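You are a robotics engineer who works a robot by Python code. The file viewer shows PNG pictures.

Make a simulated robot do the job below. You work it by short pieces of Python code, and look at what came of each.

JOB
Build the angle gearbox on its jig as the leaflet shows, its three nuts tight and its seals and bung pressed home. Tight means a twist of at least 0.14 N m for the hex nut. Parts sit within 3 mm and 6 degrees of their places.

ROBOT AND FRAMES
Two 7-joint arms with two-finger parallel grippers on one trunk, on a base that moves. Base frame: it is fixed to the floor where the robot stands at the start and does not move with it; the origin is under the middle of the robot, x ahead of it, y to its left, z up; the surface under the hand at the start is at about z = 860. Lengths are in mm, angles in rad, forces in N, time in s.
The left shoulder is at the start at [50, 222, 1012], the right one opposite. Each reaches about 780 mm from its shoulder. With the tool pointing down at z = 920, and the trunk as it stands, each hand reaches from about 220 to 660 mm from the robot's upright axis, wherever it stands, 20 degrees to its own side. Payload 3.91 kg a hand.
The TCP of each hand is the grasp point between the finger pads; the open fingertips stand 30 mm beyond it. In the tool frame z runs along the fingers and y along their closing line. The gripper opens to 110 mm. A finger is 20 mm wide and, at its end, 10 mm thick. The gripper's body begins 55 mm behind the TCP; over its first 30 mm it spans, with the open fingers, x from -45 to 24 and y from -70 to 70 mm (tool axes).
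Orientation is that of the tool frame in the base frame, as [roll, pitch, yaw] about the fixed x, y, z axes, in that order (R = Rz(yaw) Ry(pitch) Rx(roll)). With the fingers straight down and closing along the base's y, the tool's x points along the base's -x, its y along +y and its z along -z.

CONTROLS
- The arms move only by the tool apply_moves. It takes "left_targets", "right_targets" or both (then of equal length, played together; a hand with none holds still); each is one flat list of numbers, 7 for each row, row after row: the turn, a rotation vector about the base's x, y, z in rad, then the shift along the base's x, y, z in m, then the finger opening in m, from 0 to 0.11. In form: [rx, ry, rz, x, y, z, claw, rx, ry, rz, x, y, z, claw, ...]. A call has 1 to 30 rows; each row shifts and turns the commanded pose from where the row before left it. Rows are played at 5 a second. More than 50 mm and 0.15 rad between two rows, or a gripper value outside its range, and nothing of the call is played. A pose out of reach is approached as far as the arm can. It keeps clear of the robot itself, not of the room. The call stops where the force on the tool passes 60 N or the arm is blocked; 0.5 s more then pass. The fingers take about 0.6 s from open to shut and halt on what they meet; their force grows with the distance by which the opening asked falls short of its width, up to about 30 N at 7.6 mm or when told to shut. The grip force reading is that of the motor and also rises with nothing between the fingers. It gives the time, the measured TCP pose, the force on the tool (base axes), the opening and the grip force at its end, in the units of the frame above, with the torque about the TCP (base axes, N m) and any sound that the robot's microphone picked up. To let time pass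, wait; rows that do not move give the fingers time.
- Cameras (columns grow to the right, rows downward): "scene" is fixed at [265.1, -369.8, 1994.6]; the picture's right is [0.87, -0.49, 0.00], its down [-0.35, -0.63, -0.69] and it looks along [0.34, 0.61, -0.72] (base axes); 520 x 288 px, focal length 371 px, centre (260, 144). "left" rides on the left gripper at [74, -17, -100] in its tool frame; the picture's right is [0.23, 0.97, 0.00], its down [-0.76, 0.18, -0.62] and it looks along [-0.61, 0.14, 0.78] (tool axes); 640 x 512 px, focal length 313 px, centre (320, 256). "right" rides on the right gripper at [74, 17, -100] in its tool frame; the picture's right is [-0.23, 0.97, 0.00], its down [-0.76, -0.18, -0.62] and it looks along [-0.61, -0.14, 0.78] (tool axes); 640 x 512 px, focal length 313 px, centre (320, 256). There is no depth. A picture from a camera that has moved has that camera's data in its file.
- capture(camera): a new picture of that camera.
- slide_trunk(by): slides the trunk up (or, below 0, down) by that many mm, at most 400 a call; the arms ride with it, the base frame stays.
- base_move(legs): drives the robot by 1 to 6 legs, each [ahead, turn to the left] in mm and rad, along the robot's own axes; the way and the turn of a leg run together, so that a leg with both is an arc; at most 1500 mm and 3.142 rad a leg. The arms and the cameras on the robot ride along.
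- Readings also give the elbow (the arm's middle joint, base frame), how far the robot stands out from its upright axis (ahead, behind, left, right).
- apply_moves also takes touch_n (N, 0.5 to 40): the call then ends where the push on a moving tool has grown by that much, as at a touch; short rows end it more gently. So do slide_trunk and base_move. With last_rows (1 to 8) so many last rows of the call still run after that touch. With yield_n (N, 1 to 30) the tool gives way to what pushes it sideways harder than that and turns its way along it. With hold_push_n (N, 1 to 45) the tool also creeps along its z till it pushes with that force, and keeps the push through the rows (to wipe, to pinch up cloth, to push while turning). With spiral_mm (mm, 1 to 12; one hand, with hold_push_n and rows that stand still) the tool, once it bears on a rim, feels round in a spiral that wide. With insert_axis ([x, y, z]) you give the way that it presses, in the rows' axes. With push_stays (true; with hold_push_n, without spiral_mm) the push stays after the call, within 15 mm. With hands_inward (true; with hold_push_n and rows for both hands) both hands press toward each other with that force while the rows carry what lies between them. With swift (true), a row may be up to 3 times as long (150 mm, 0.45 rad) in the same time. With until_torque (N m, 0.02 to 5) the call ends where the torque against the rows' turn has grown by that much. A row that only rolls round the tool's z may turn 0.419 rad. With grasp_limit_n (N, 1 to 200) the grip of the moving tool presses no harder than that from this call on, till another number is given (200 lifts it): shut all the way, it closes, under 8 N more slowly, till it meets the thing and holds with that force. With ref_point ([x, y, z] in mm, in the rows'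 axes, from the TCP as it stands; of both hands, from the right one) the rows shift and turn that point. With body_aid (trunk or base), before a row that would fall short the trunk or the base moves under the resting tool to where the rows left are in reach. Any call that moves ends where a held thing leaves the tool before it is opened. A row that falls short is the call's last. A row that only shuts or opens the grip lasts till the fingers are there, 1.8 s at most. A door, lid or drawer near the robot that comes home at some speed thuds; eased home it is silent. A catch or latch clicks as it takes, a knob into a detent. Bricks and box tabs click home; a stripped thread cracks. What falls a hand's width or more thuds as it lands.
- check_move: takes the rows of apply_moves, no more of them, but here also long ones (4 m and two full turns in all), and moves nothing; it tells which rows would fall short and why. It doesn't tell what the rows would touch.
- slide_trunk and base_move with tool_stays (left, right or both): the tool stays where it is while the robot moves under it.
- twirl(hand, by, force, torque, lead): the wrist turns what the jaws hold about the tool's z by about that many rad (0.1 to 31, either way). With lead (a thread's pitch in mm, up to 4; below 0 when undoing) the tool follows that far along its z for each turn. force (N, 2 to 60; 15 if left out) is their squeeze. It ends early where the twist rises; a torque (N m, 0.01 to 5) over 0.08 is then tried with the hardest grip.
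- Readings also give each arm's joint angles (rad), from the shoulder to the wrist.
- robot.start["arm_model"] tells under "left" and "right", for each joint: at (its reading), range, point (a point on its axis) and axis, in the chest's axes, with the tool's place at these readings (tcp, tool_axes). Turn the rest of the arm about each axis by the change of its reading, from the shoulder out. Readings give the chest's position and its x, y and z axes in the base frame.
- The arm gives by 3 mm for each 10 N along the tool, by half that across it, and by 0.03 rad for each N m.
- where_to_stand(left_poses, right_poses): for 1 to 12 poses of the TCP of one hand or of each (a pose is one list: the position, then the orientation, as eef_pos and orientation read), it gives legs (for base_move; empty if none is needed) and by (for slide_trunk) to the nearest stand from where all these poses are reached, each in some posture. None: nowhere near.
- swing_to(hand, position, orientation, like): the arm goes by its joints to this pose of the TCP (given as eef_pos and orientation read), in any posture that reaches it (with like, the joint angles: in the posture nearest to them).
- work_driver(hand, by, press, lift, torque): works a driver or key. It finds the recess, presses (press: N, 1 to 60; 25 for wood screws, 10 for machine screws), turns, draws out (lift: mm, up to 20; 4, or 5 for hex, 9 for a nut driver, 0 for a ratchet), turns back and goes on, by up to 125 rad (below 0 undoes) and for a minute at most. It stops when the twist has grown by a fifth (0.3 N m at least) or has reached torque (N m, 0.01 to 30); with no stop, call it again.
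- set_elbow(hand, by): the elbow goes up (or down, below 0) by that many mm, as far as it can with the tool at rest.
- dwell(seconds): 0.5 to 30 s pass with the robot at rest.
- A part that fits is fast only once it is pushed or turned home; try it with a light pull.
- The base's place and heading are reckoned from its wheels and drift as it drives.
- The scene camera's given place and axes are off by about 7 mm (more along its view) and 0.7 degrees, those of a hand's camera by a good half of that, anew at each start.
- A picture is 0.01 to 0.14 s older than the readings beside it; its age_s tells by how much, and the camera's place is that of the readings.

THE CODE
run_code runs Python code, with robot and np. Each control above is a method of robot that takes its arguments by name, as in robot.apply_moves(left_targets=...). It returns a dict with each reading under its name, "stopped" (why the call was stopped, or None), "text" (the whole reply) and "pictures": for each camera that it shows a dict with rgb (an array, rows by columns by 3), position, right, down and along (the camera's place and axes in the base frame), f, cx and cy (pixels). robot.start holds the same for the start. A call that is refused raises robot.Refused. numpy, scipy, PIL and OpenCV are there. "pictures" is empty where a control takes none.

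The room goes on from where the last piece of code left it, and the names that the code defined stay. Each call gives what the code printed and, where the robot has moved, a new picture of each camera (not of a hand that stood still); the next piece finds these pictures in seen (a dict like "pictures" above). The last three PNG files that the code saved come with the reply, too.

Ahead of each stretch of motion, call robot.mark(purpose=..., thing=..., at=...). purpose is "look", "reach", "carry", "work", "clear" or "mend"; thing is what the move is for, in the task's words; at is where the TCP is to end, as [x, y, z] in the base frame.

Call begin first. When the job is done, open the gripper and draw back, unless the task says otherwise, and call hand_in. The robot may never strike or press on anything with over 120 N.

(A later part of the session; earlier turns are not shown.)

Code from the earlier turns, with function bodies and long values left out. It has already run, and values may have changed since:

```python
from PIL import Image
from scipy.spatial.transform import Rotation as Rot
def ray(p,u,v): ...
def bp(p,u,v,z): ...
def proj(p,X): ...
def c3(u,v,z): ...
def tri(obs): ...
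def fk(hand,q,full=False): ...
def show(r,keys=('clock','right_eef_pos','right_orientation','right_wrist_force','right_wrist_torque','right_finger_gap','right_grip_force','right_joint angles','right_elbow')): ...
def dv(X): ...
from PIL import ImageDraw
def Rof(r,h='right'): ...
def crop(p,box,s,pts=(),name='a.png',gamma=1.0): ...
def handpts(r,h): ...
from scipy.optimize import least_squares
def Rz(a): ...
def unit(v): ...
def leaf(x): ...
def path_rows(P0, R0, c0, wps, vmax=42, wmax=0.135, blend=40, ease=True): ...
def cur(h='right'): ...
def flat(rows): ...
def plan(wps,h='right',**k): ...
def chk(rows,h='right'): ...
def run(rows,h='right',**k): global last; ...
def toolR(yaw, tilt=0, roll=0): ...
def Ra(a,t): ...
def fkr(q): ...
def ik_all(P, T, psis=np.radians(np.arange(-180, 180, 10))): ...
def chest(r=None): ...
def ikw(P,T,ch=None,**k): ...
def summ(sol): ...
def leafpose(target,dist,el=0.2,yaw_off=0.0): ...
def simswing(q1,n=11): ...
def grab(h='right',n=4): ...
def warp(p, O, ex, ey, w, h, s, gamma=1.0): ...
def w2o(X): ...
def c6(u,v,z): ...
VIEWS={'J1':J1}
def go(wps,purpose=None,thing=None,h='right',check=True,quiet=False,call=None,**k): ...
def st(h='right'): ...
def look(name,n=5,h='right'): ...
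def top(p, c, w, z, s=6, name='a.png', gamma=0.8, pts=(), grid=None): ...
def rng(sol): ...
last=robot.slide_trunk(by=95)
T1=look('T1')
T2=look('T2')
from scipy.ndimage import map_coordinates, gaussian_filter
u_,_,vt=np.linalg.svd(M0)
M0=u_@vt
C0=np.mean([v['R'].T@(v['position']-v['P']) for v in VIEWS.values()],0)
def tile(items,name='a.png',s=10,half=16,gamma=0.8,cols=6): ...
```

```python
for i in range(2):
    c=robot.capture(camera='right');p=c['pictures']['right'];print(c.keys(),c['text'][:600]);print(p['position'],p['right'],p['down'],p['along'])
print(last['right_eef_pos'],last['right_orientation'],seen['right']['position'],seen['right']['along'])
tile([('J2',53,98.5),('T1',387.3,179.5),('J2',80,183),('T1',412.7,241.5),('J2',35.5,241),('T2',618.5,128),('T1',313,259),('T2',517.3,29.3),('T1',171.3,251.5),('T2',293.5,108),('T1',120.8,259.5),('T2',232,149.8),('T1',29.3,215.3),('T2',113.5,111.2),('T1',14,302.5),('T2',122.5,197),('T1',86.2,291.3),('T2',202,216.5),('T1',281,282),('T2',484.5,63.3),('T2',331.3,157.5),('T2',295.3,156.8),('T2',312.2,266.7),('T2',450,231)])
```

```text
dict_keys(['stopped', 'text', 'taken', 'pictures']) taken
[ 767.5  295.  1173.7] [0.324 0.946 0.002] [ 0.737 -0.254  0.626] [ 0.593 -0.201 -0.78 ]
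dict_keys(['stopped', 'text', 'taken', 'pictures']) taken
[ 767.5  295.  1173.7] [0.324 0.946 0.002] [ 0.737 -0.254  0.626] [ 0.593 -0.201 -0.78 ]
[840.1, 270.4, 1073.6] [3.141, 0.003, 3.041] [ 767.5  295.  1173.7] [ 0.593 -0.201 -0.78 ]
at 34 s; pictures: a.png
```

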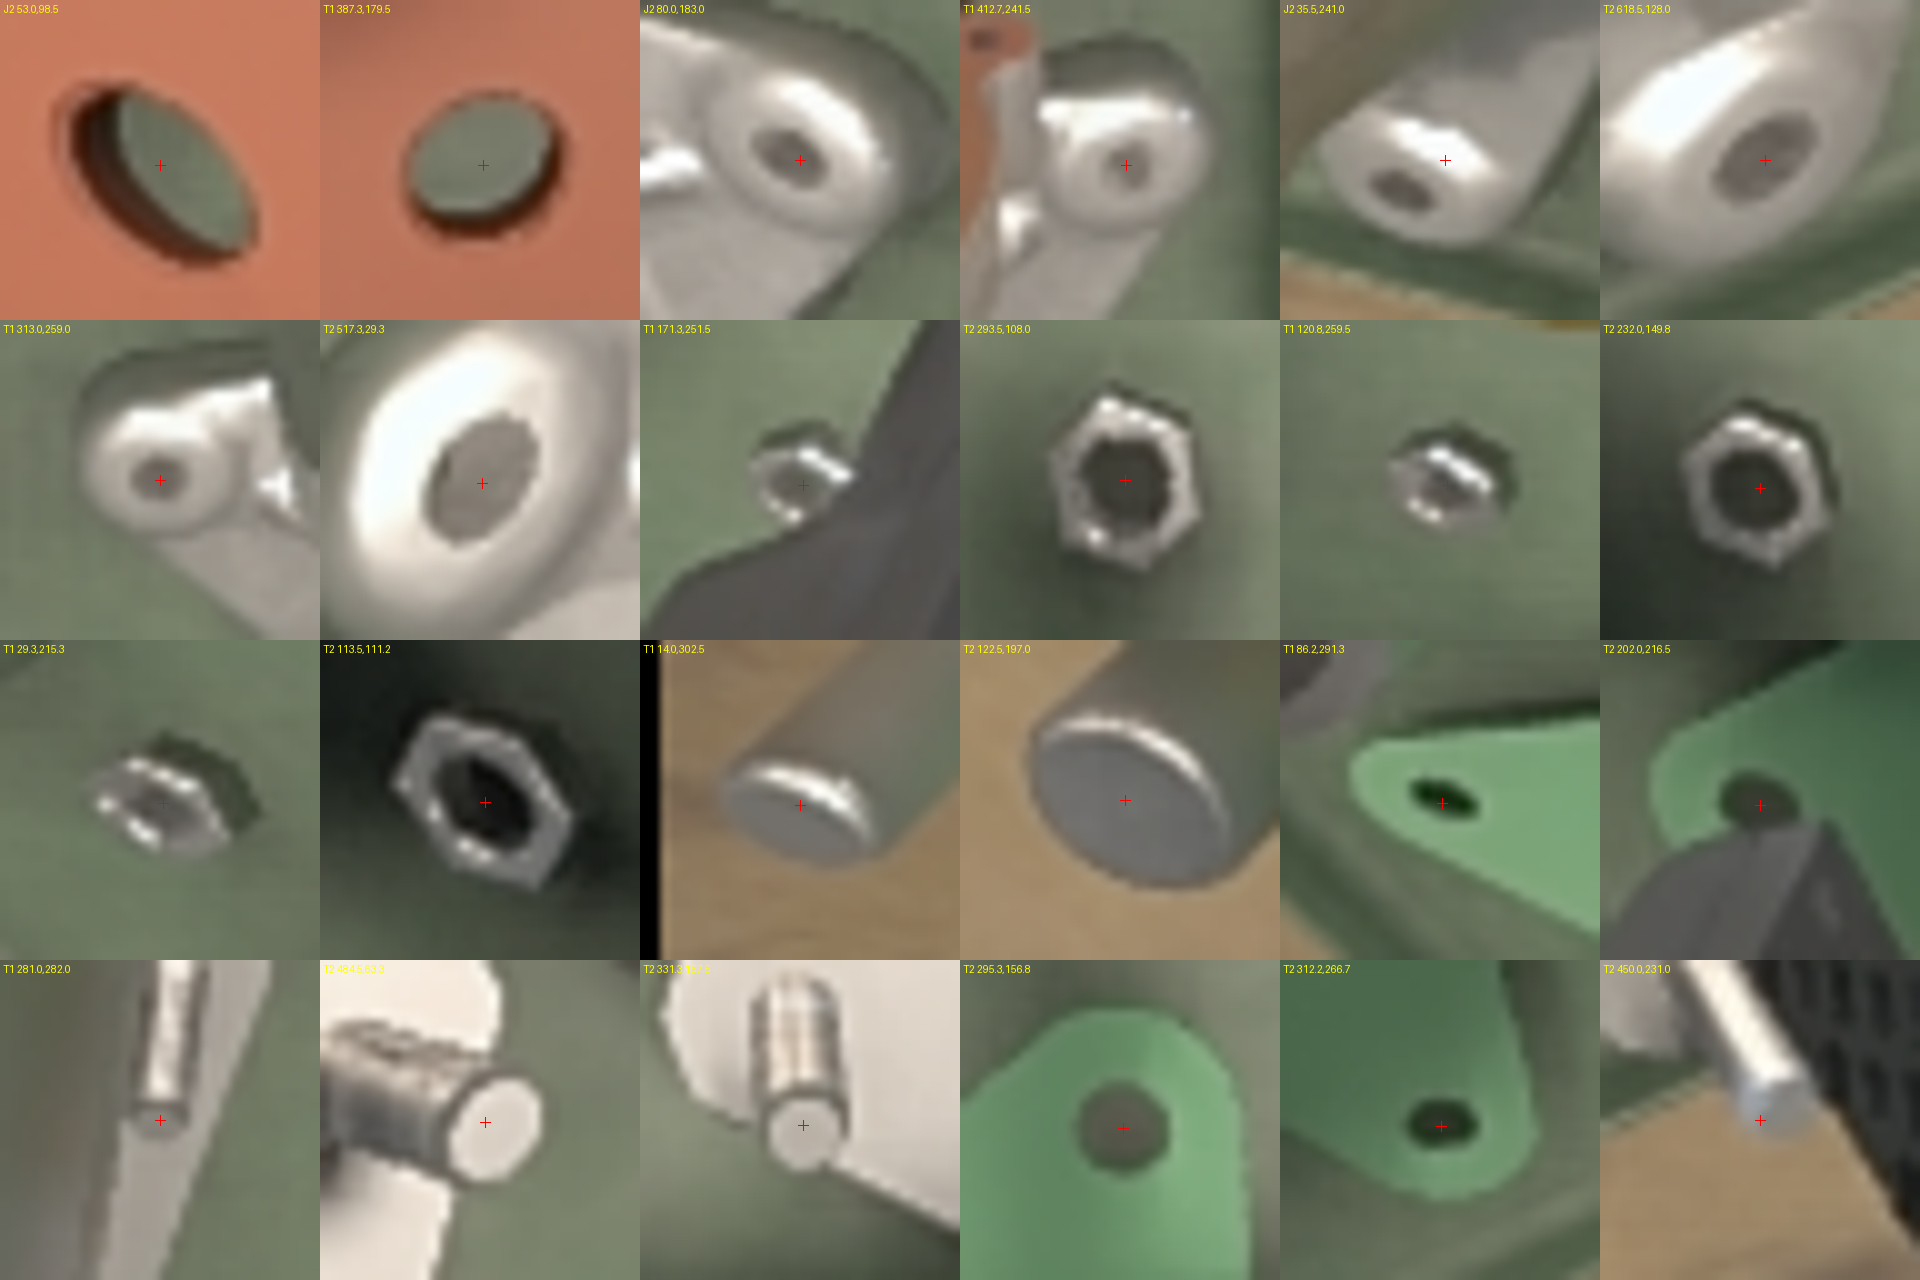

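```python
OBS={'jFL':[('J1',466.0,86.5),('J2',429,66)],'jBL':[('J1',329.3,265.2),('J2',328,217.2)],'jBR':[('J1',149,186.6),('J2',185.9,147.3),('T1',526.5,148.8)],
'pinR':[('J1',236.9,184.9),('J2',255.1,145.3),('T1',624,94.5)],'pinL':[('J1',290.4,210.5),('J2',297,167.3)],
'hL':[('J1',20,225.8),('J2',79,182.9),('T1',412.7,241.4)],'hB':[('J2',31.2,244),('T2',618.4,127.8)],'hR':[('T1',313,258.8),('T2',517.1,28.9)],
'orange':[('J2',53,99.6),('T1',387.4,179.6)],'nutA':[('T1',171.2,251.5),('T2',293.5,108.4)],'nutB':[('T1',120.8,259.8),('T2',231.5,149.9)],'nutC':[('T1',29.2,216),('T2',113.3,111.2)],
'pinion':[('T1',13.4,304.4),('T2',122.7,198.3)],'gR':[('T1',86.3,290.8),('T2',201.8,216.4)],'cL':[('T1',280.9,282.3),('T2',485.5,64)]}
C0=np.array([74.2,17.3,-100.3])
FING=[(110,1,-1,209.2,217.8),(110,-1,-1,225.0,248.7),(110,1,1,443.1,168.9),(110,-1,1,443.0,207.5)]
HE=dict(C=C0.copy(),M=M0.copy())
def toolpose(v):
    # mean of the TCP reading and of the pose that the camera data imply
    Rc=np.c_[v['right'],v['down'],v['along']];u_,_,vt=np.linalg.svd(Rc@M0.T+v['R']);R=u_@vt
    return (v['P']+np.array(v['position'])-R@C0)/2,R
def cam(v,he=None,dp=None):
    if isinstance(v,str): v=VIEWS[v]
    he=he or HE;P,R=toolpose(v)
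    d=v.get('d') if dp is None else dp
    if d is not None: P=P+d[:3];R=Rot.from_rotvec(d[3:]).as_matrix()@R
    M=R@he['M'];return dict(position=P+R@he['C'],right=M[:,0],down=M[:,1],along=M[:,2],f=313.,cx=320.,cy=256.,rgb=v['rgb'],P=P,R=R)
def toolcam(v=None,he=None):
    he=he or HE;M=he['M'];return dict(position=he['C'],right=M[:,0],down=M[:,1],along=M[:,2],f=313.,cx=320.,cy=256.,rgb=None if v is None else (VIEWS[v] if isinstance(v,str) else v)['rgb'])
PT={}
def ba(usef=True,sp=0.4,sr=0.001,apply=True,verbose=True):
    vn=sorted({o[0] for ob in OBS.values() for o in ob});pn=list(OBS)
    X0=np.array([tri([(cam(o[0]),o[1],o[2]) for o in OBS[k]])[0] for k in pn])
    def f(x):
        he=dict(C=C0+x[:3],M=Rot.from_rotvec(x[3:6]).as_matrix()@M0);D=x[9:9+6*len(vn)].reshape(-1,6);X=x[9+6*len(vn):].reshape(-1,3)
        cs={n:cam(n,he,D[i]) for i,n in enumerate(vn)};res=[]
        for k,Xk in zip(pn,X):
            for o in OBS[k]: res+=list((proj(cs[o[0]],Xk)-o[1:3])/0.35)
        tc=toolcam(None,he)
        if usef:
            for g,sx,sy,u,v in FING: res+=list((proj(tc,[sx*(10+x[6]),sy*(g/2+x[7]),30+x[8]])-[u,v])/0.35)
        return np.r_[res,x[:3]/3,x[3:6]/0.006,x[6]/2,x[7]/1,x[8]/0.5,(D[:,:3]/sp).ravel(),(D[:,3:]/sr).ravel()]
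    x0=np.r_[np.zeros(9+6*len(vn)),X0.ravel()];s=least_squares(f,x0,x_scale='jac');x=s.x
    sd=np.sqrt(np.diag(np.linalg.inv(s.jac.T@s.jac)))
    print('cost',2*s.cost,'dof',len(s.fun)-len(x),'dC',x[:3],'+-',sd[:3],'rot',x[3:6]*1000,'+-',sd[3:6]*1000,'finger',x[6:9])
    if apply:
        HE['C']=C0+x[:3];HE['M']=Rot.from_rotvec(x[3:6]).as_matrix()@M0
        for i,n in enumerate(vn): VIEWS[n]['d']=x[9+6*i:15+6*i]
        X=x[9+6*len(vn):].reshape(-1,3)
        for k,Xk,e in zip(pn,X,sd[9+6*len(vn):].reshape(-1,3)):
            PT[k]=Xk
            if verbose: print(k,Xk.round(1),e.round(1),[ (proj(cam(o[0]),Xk)-o[1:3]).round(1).tolist() for o in OBS[k]])
        if verbose: print({n:VIEWS[n]['d'].round(4).tolist() for n in vn})
ba(False,apply=False);ba(True)
print([proj(toolcam(),[sx*10,sy*55,30])-[u,v] for g,sx,sy,u,v in FING])
```

```text
cost 9.482784630845229 dof 21 dC [ 2.593 -2.507  0.042] +- [1.925 2.249 3.   ] rot [-1.165  0.029 -0.959] +- [1.942 3.081 3.584] finger [ 0. -0. -0.]
cost 14.077063465027242 dof 29 dC [ 1.732 -2.124 -0.574] +- [1.038 0.408 1.615] rot [-0.891  0.877 -2.089] +- [1.757 3.008 1.569] finger [-0.247  0.431  0.018]
jFL [464.9 793.5 890.1] [1.  1.9 4.8] [[-0.0, 0.1], [0.0, -0.1]]
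jBL [651.8 822.1 883.6] [2.2 1.9 4. ] [[0.1, -0.0], [-0.1, 0.0]]
jBR [676.7 644.1 883.3] [1.3 0.7 2.4] [[-0.0, -0.1], [-0.1, 0.4], [-0.1, -0.3]]
pinR [624.8 702.9 891.9] [1.2 0.8 2.4] [[-0.2, 0.0], [0.2, -0.0], [-0.0, -0.0]]
pinL [618.4 751.9 891.1] [2.  1.2 4.1] [[0.1, 0.0], [-0.1, -0.0]]
hL [798.2 557.8 876.4] [1.7 0.7 2.5] [[0.1, -0.1], [0.0, -0.3], [0.1, 0.5]]
hB [937.5 525.7 876.5] [1.6 1.1 2.2] [[-0.0, 0.0], [-0.0, -0.0]]
hR [828.3 433.5 876.7] [1.3 0.6 2.2] [[-0.0, -0.0], [0.0, 0.0]]
orange [718.4 514.  871.8] [1.5 0.6 2.6] [[0.0, -0.0], [0.0, 0.0]]
nutA [827.3 247.8 868.8] [1.3 0.7 2.4] [[0.1, 0.1], [-0.1, -0.0]]
nutB [843.1 176.2 868.6] [1.4 1.  2.5] [[-0.2, -0.1], [0.1, 0.0]]
nutC [776.6  92.4 869.9] [1.2 1.3 2.5] [[-0.1, -0.0], [0.1, -0.0]]
pinion [823.9 121.3 968.3] [1.2 1.3 2.2] [[0.1, 0.0], [-0.1, 0.0]]
gR [897.3 110.5 874.3] [1.8 1.6 2.8] [[-0.0, -0.0], [0.0, 0.0]]
cL [834.8 395.1 915.2] [1.3 0.5 2.1] [[-0.1, -0.1], [0.1, 0.1]]
{'J1': [-0.0204, -0.0343, -0.1217, 0.0002, 0.0003, -0.0002], 'J2': [0.0494, 0.0169, 0.0286, 0.0, -0.0, -0.0001], 'T1': [-0.1678, -0.1778, 0.0534, -0.0004, 0.0, 0.0], 'T2': [0.1388, 0.1952, 0.0397, 0.0003, -0.0002, -0.0]}
[array([ 0.354, -0.524]), array([1.256, 0.487]), array([-0.789, -0.229]), array([-1.225,  0.315])]
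at 34 s; pictures: none, as the robot has not moved
```

```python
def basis(n):
    n=unit(n);a=np.array([1.,0,0]) if abs(n[0])<0.9 else np.array([0,1.,0]);e1=unit(a-n*(a@n));return e1,np.cross(n,e1),n
def circ(c,r,n=(0,0,1),ang=None):
    e1,e2,_=basis(n);ang=np.radians(np.arange(0,360,5)) if ang is None else ang
    return np.array(c)+r*(np.cos(ang)[:,None]*e1+np.sin(ang)[:,None]*e2)
def edges(p,c,r,n=(0,0,1),arcs=((0,360),),k=3.0,pol=0,ch=None,step=4,minm=3):
    ang=np.radians(np.concatenate([np.arange(a,b,step) for a,b in arcs]))
    uv=proj(p,circ(c,r,n,ang));t=proj(p,circ(c,r,n,ang+0.01))-uv;nn=np.c_[t[:,1],-t[:,0]];nn/=np.linalg.norm(nn,axis=1)[:,None]
    nn*=np.sign(((proj(p,circ(c,r*1.02,n,ang))-uv)*nn).sum(1))[:,None]
    return edge1d(p,uv,nn,k,pol,ch,minm)
def edge1d(p,uv,nn,k=3.0,pol=0,ch=None,minm=3):
    img=p['rgb'].astype(float)
    chans=[img[...,i] for i in range(3)] if (ch is None and pol==0) else [img@(np.array(ch) if ch is not None else np.ones(3)/3)]
    s=np.arange(-k-1,k+1.01,0.1);tt=np.c_[nn[:,1],-nn[:,0]];G=[]
    for a in chans:
        pr=0
        for o in (-0.7,0,0.7):
            q=uv[:,None]+o*tt[:,None]+s[None,:,None]*nn[:,None];pr=pr+map_coordinates(a,[q[...,1]-.5,q[...,0]-.5],order=3,mode='nearest')/3
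        G.append(np.gradient(gaussian_filter(pr,(0,4)),0.1,axis=1))
    g=G[0]*pol if pol else np.sqrt(np.mean(np.square(G),0))
    g=g[:,10:-10];s=s[10:-10];i=g.argmax(1);ok=(i>0)&(i<len(s)-1)&(g.max(1)>minm)&(uv[:,0]>2)&(uv[:,0]<638)&(uv[:,1]>2)
    return (uv+s[i][:,None]*nn)[ok]
def onplane(p,uv,c,n):
    uv=np.atleast_2d(uv);d=p['along']+np.outer((uv[:,0]-p['cx'])/p['f'],p['right'])+np.outer((uv[:,1]-p['cy'])/p['f'],p['down'])
    return p['position']+d*(((np.array(c)-p['position'])@n)/(d@n))[:,None]
def fitc(data,c,r,n=(0,0,1),fixz=False,fixr=False):
    e1,e2,n=basis(n);c=np.array(c,float)
    def f(x):
        cc=c+x[0]*e1+x[1]*e2+(0 if fixz else x[2])*n;rr=r+(0 if fixr else x[3])
        return np.r_[np.concatenate([(np.linalg.norm(onplane(p,uv,cc,n)-cc,axis=1)-rr)*p['f']/((cc-p['position'])@p['along']) for p,uv in data]),x[2]*1e-3,x[3]*1e-3]
    s=least_squares(f,np.zeros(4),loss='soft_l1',f_scale=0.25);x=s.x
    return c+x[0]*e1+x[1]*e2+(0 if fixz else x[2])*n,r+(0 if fixr else x[3]),np.median(np.abs(s.fun)),len(s.fun)-2
def meas(specs,c,r,n=(0,0,1),fixz=False,fixr=False,ks=(4,2),name=None,label='',**kw):
    # specs: list of (view or camera, arcs)
    for k in ks:
        data=[]
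        for v,arcs in specs:
            p=cam(v) if isinstance(v,str) else v;data.append((p,edges(p,c,r,n,arcs,k,**kw)))
        c,r,e,m=fitc(data,c,r,n,fixz,fixr)
    print(label,'c',c.round(2),'dia',round(2*r,2),'err',round(e,2),'n',m)
    if name:
        ims=[]
        for p,uv in data:
            q=proj(p,circ(c,r,n));lo=q.min(0)-8;hi=q.max(0)+8;box=(int(lo[0]),int(lo[1]),int(hi[0]),int(hi[1]));s=min(14,800/max(hi-lo))
            im=Image.fromarray((255*(p['rgb']/255.)**0.7).astype(np.uint8)).crop(box).resize((int((box[2]-box[0])*s),int((box[3]-box[1])*s)),Image.BICUBIC);d=ImageDraw.Draw(im)
            for w,col in ((q,'cyan'),(uv,'red')):
                for a in w: x=(a[0]-box[0])*s;y=(a[1]-box[1])*s;d.ellipse([x-1,y-1,x+1,y+1],fill=col)
            ims.append(im)
        out=Image.new('RGB',(sum(i.width for i in ims),max(i.height for i in ims)));x=0
        for i in ims: out.paste(i,(x,0));x+=i.width
        out.save(name)
    return c,r
ALL=((0,360),)
c0=bp(cam('T2'),412.5,144.5,888);print(c0,proj(cam('T1'),c0))
cvc,cvr=meas([('T2',ALL),('T1',((-190,20),))],c0,23.5,name='a.png',label='cover pocket',pol=1)
jc,jr=meas([('J1',ALL),('J2',ALL)],bp(cam('J1'),303.5,113,883),30,name='b.png',label='jig pocket',pol=1,ks=(2.5,1.5))
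top(cam('T2'),(900,335),(180,180),cvc[2],8,'c.png')
```

```text
[886.948 342.068 888.   ] [246.33  295.525]
cover pocket c [888.35 342.18 886.37] dia 47.55 err 0.11 n 143
jig pocket c [550.12 717.1  881.83] dia 62.27 err 0.19 n 137
at 34 s; pictures: a.png, b.png, c.png
```

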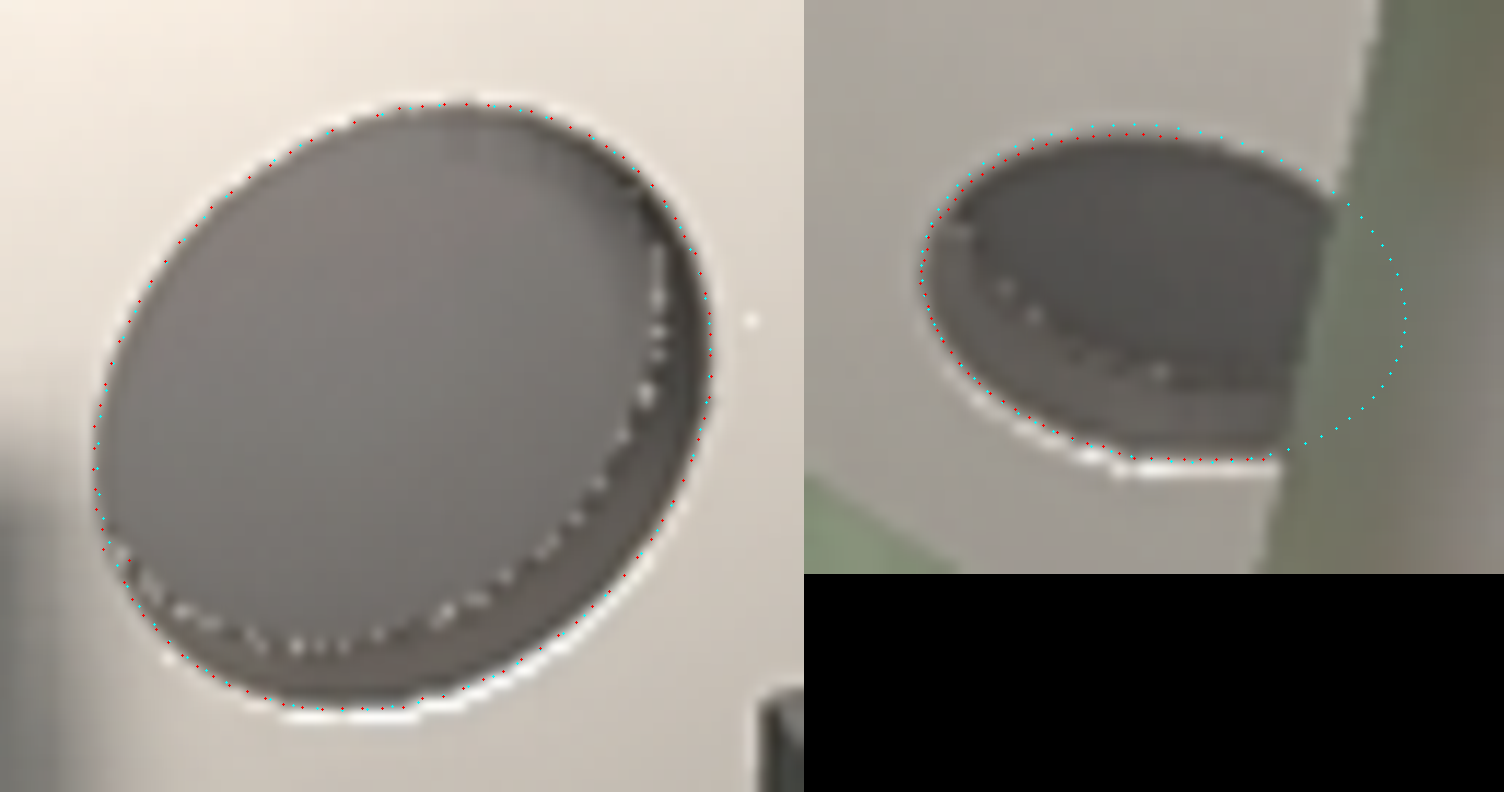

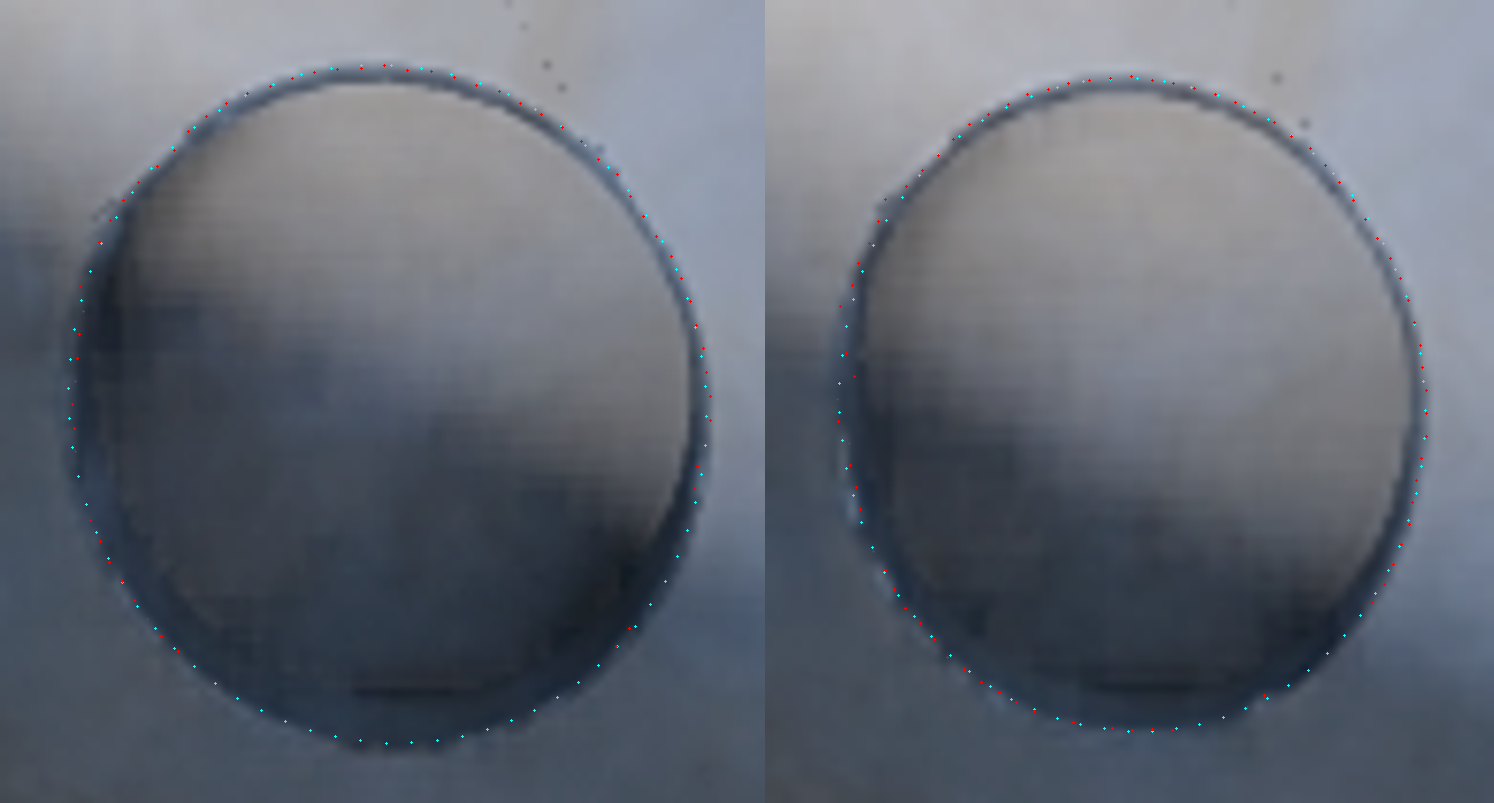

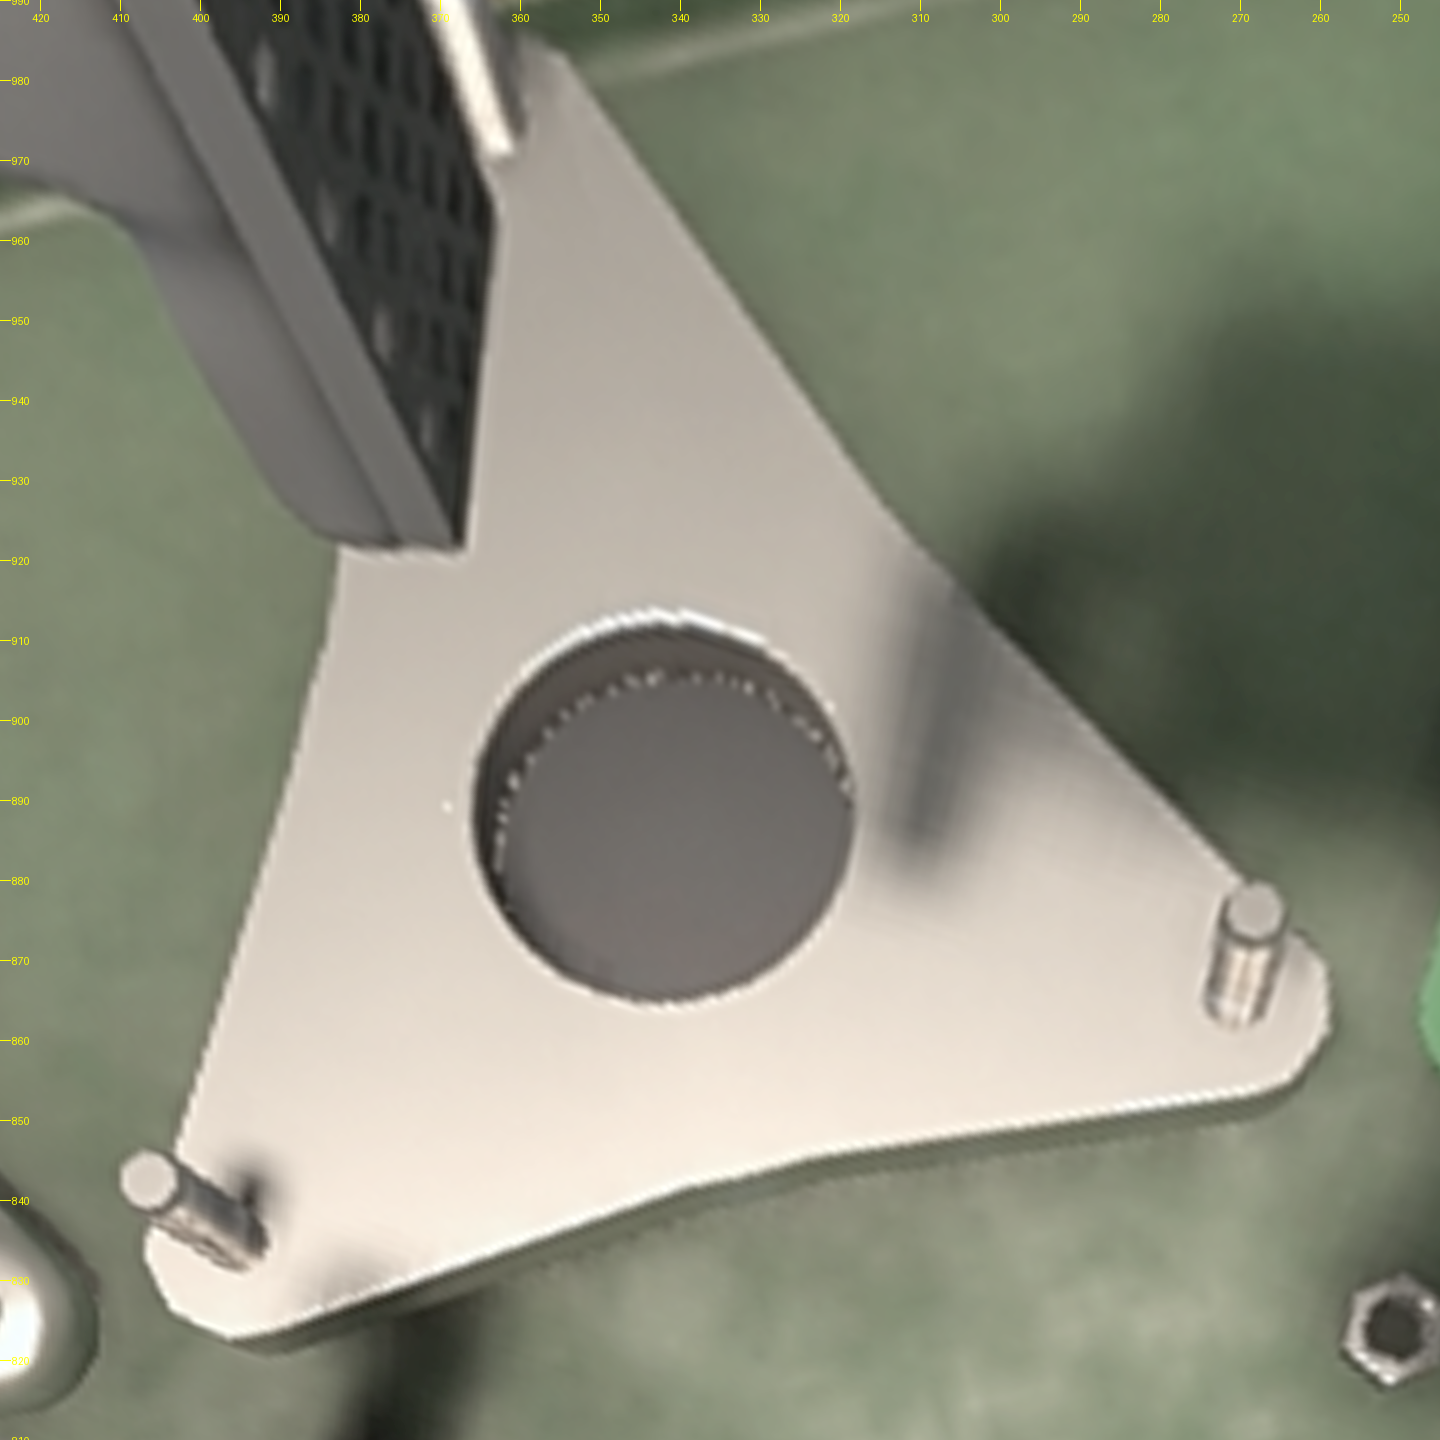

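```python
T2c=cam('T2');T1c=cam('T1')
sL=bp(T2c,485.5,64,915.2);sR=bp(T2c,331.3,158.3,915.2);sB=bp(T2c,451.4,229.6,915.2)
cA=np.arctan2(*(sL-sR)[1::-1])-np.pi/2;print(sL,sR,sB,cA,np.arctan2(*(sB-(sL+sR)/2)[1::-1]))
for s_ in (sL,sR,sB): print((s_-cvc)@Rz(cA))
print('shaft holder',bp(T1c,278.5,229,875),'pins',(PT['pinL']-jc)@Rz(.133),(PT['pinR']-jc)@Rz(.133))
G=cvc+Rz(cA)@[-34,0,0];Rg=toolR(cA+np.pi/2)
go([((850,300,1030),toolR(1.45),50),((G[0],G[1],1000),Rg,42),((G[0],G[1],950),Rg,42)],'reach','cover plate',blend=25)
C1=look('C1')
Image.fromarray(C1['rgb'][:370]).rotate(180).resize((1920,1110),Image.LANCZOS).save('a.png')
```

```text
[834.721 395.053 915.2  ] [864.937 270.457 915.2  ] [972.835 361.701 915.2  ] 0.23791357187892026 0.23112111766179522
[-39.659  64.02   28.829]
[-39.659 -64.187  28.829]
[86.703 -0.942 28.829]
shaft holder [784.251 391.019 875.   ] pins [72.284 25.447  9.313] [ 72.142 -24.024  10.071]
17 rows: every row is in reach
stop: None t 38.4 P [854.6, 333.7, 949.4] z [-0.    -0.002 -1.   ] y [-0.971 -0.24   0.001] F [-0.3, 0.2, 1.2] T [0.01, 0.01, -0.01] gap 41.9 gf 0.1 
   q [1.159, 1.529, -1.494, 0.904, 1.768, -1.3, -1.396] elb [593.5, 237.8, 1211.8] chest z 1224.9
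   > right joints allow a turn about the tool's z of: [4.363, -1.571]
at 38 s; pictures: scene, right, a.png
```

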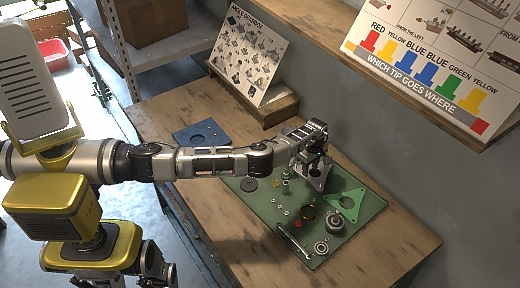

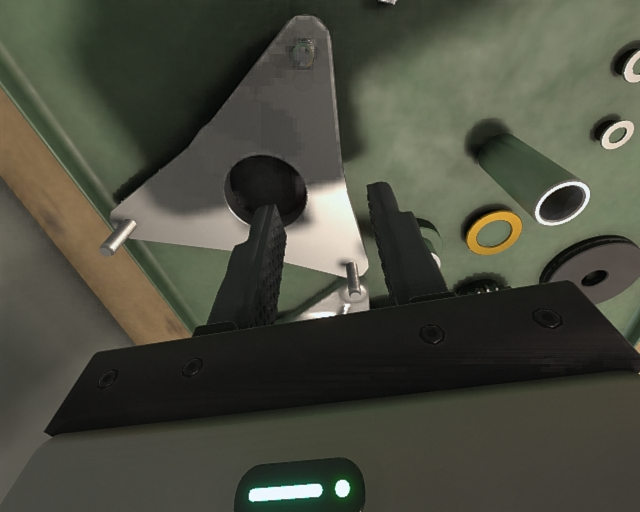

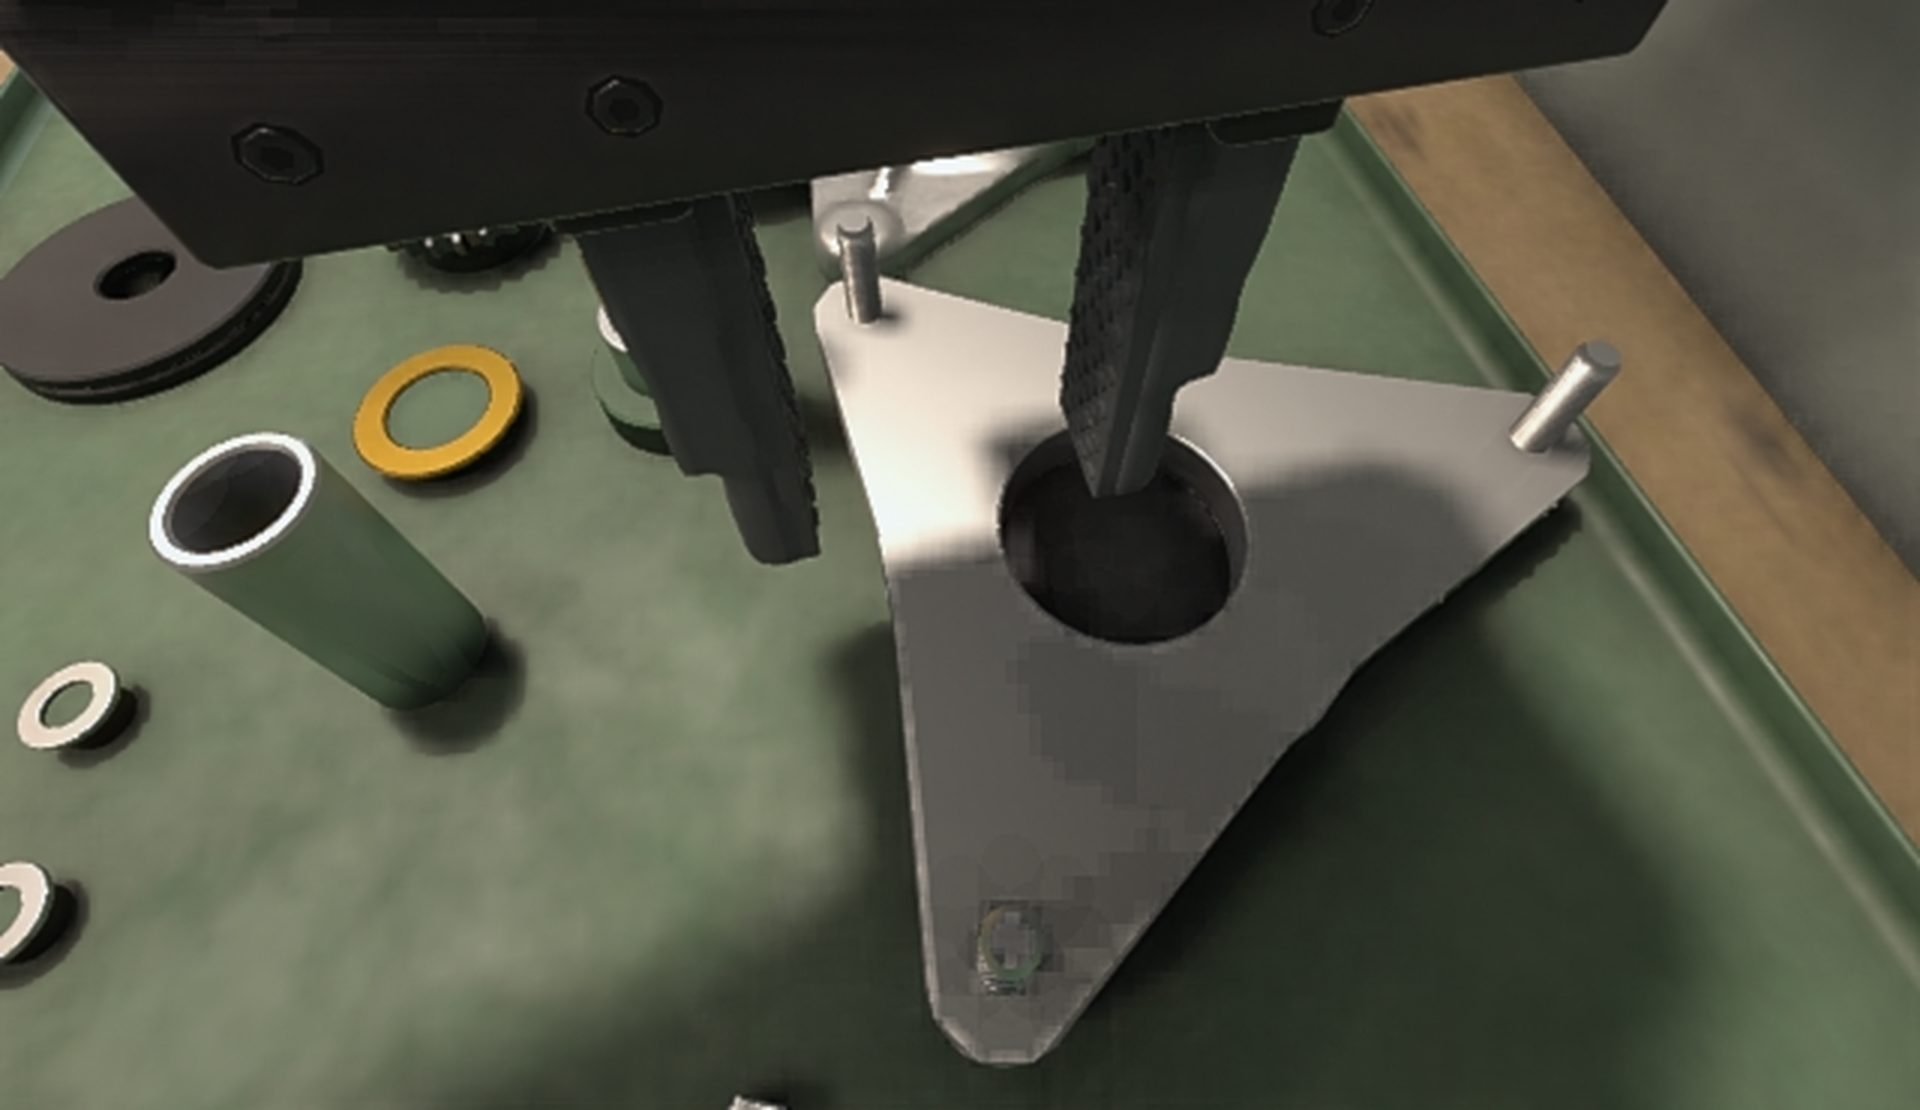

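```python
def addo(k,vn,u,v):
    OBS[k]=[o for o in OBS.get(k,[]) if o[0]!=vn]+[(vn,float(u),float(v))]
def addc(k,vn,c,r,arcs=ALL,**kw):
    c,r=meas([(vn,arcs)],c,r,fixz=True,label=k+' '+vn,**kw);uv=proj(cam(vn),c);addo(k,vn,*uv);return (vn,uv[0],uv[1],proj(cam(vn),circ(c,r)))
it=[]
it.append(addc('cpocket','T2',cvc,cvr,pol=1))
it.append(addc('cpocket','C1',cvc,cvr,arcs=((150,400),),pol=1))
sh=tri([(cam('T1'),264.3,191),(cam('C1'),493.8,233)]);print('shim',sh)
it.append(addc('shim','T1',sh[0],15,ch=[1,0,-1],pol=-1));it.append(addc('shim','C1',sh[0],15,ch=[1,0,-1],pol=-1))
w=tri([(cam('T1'),195,150),(cam('C1'),617,135)]);print('w',w)
it.append(addc('w1','T1',w[0],8,pol=-1,ks=(2,1.5)));it.append(addc('w1','C1',w[0],8,pol=-1))
tile(it,'b.png',s=7,half=45,cols=3)
tile([('C1',106.7,251),('C1',355.3,294.5),('C1',302.8,55.5),('C1',594,278),('T1',297.3,104),('C1',367,185.5),('C1',274.5,204.5),('C1',286,236),('C1',368,215)],'a.png',s=12,cols=5)
```

```text
cpocket T2 c [888.31 342.12 886.37] dia 47.66 err 0.09 n 90
cpocket C1 c [887.73 343.17 886.37] dia 47.49 err 0.19 n 63
shim (array([735.814, 377.434, 871.368]), [array([0., 0.]), array([ 0., -0.])])
shim T1 c [736.23 377.11 871.37] dia 36.81 err 0.21 n 90
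shim C1 c [735.36 378.51 871.37] dia 36.34 err 0.09 n 90
w (array([690.908, 310.171, 871.954]), [array([0.4, 0.2]), array([ 0.8, -0.6])])
w1 T1 c [690.88 309.65 871.95] dia 16.0 err 0.09 n 90
w1 C1 c [690.68 310.66 871.95] dia 15.67 err 0.11 n 90
at 38 s; pictures: b.png, a.png
```

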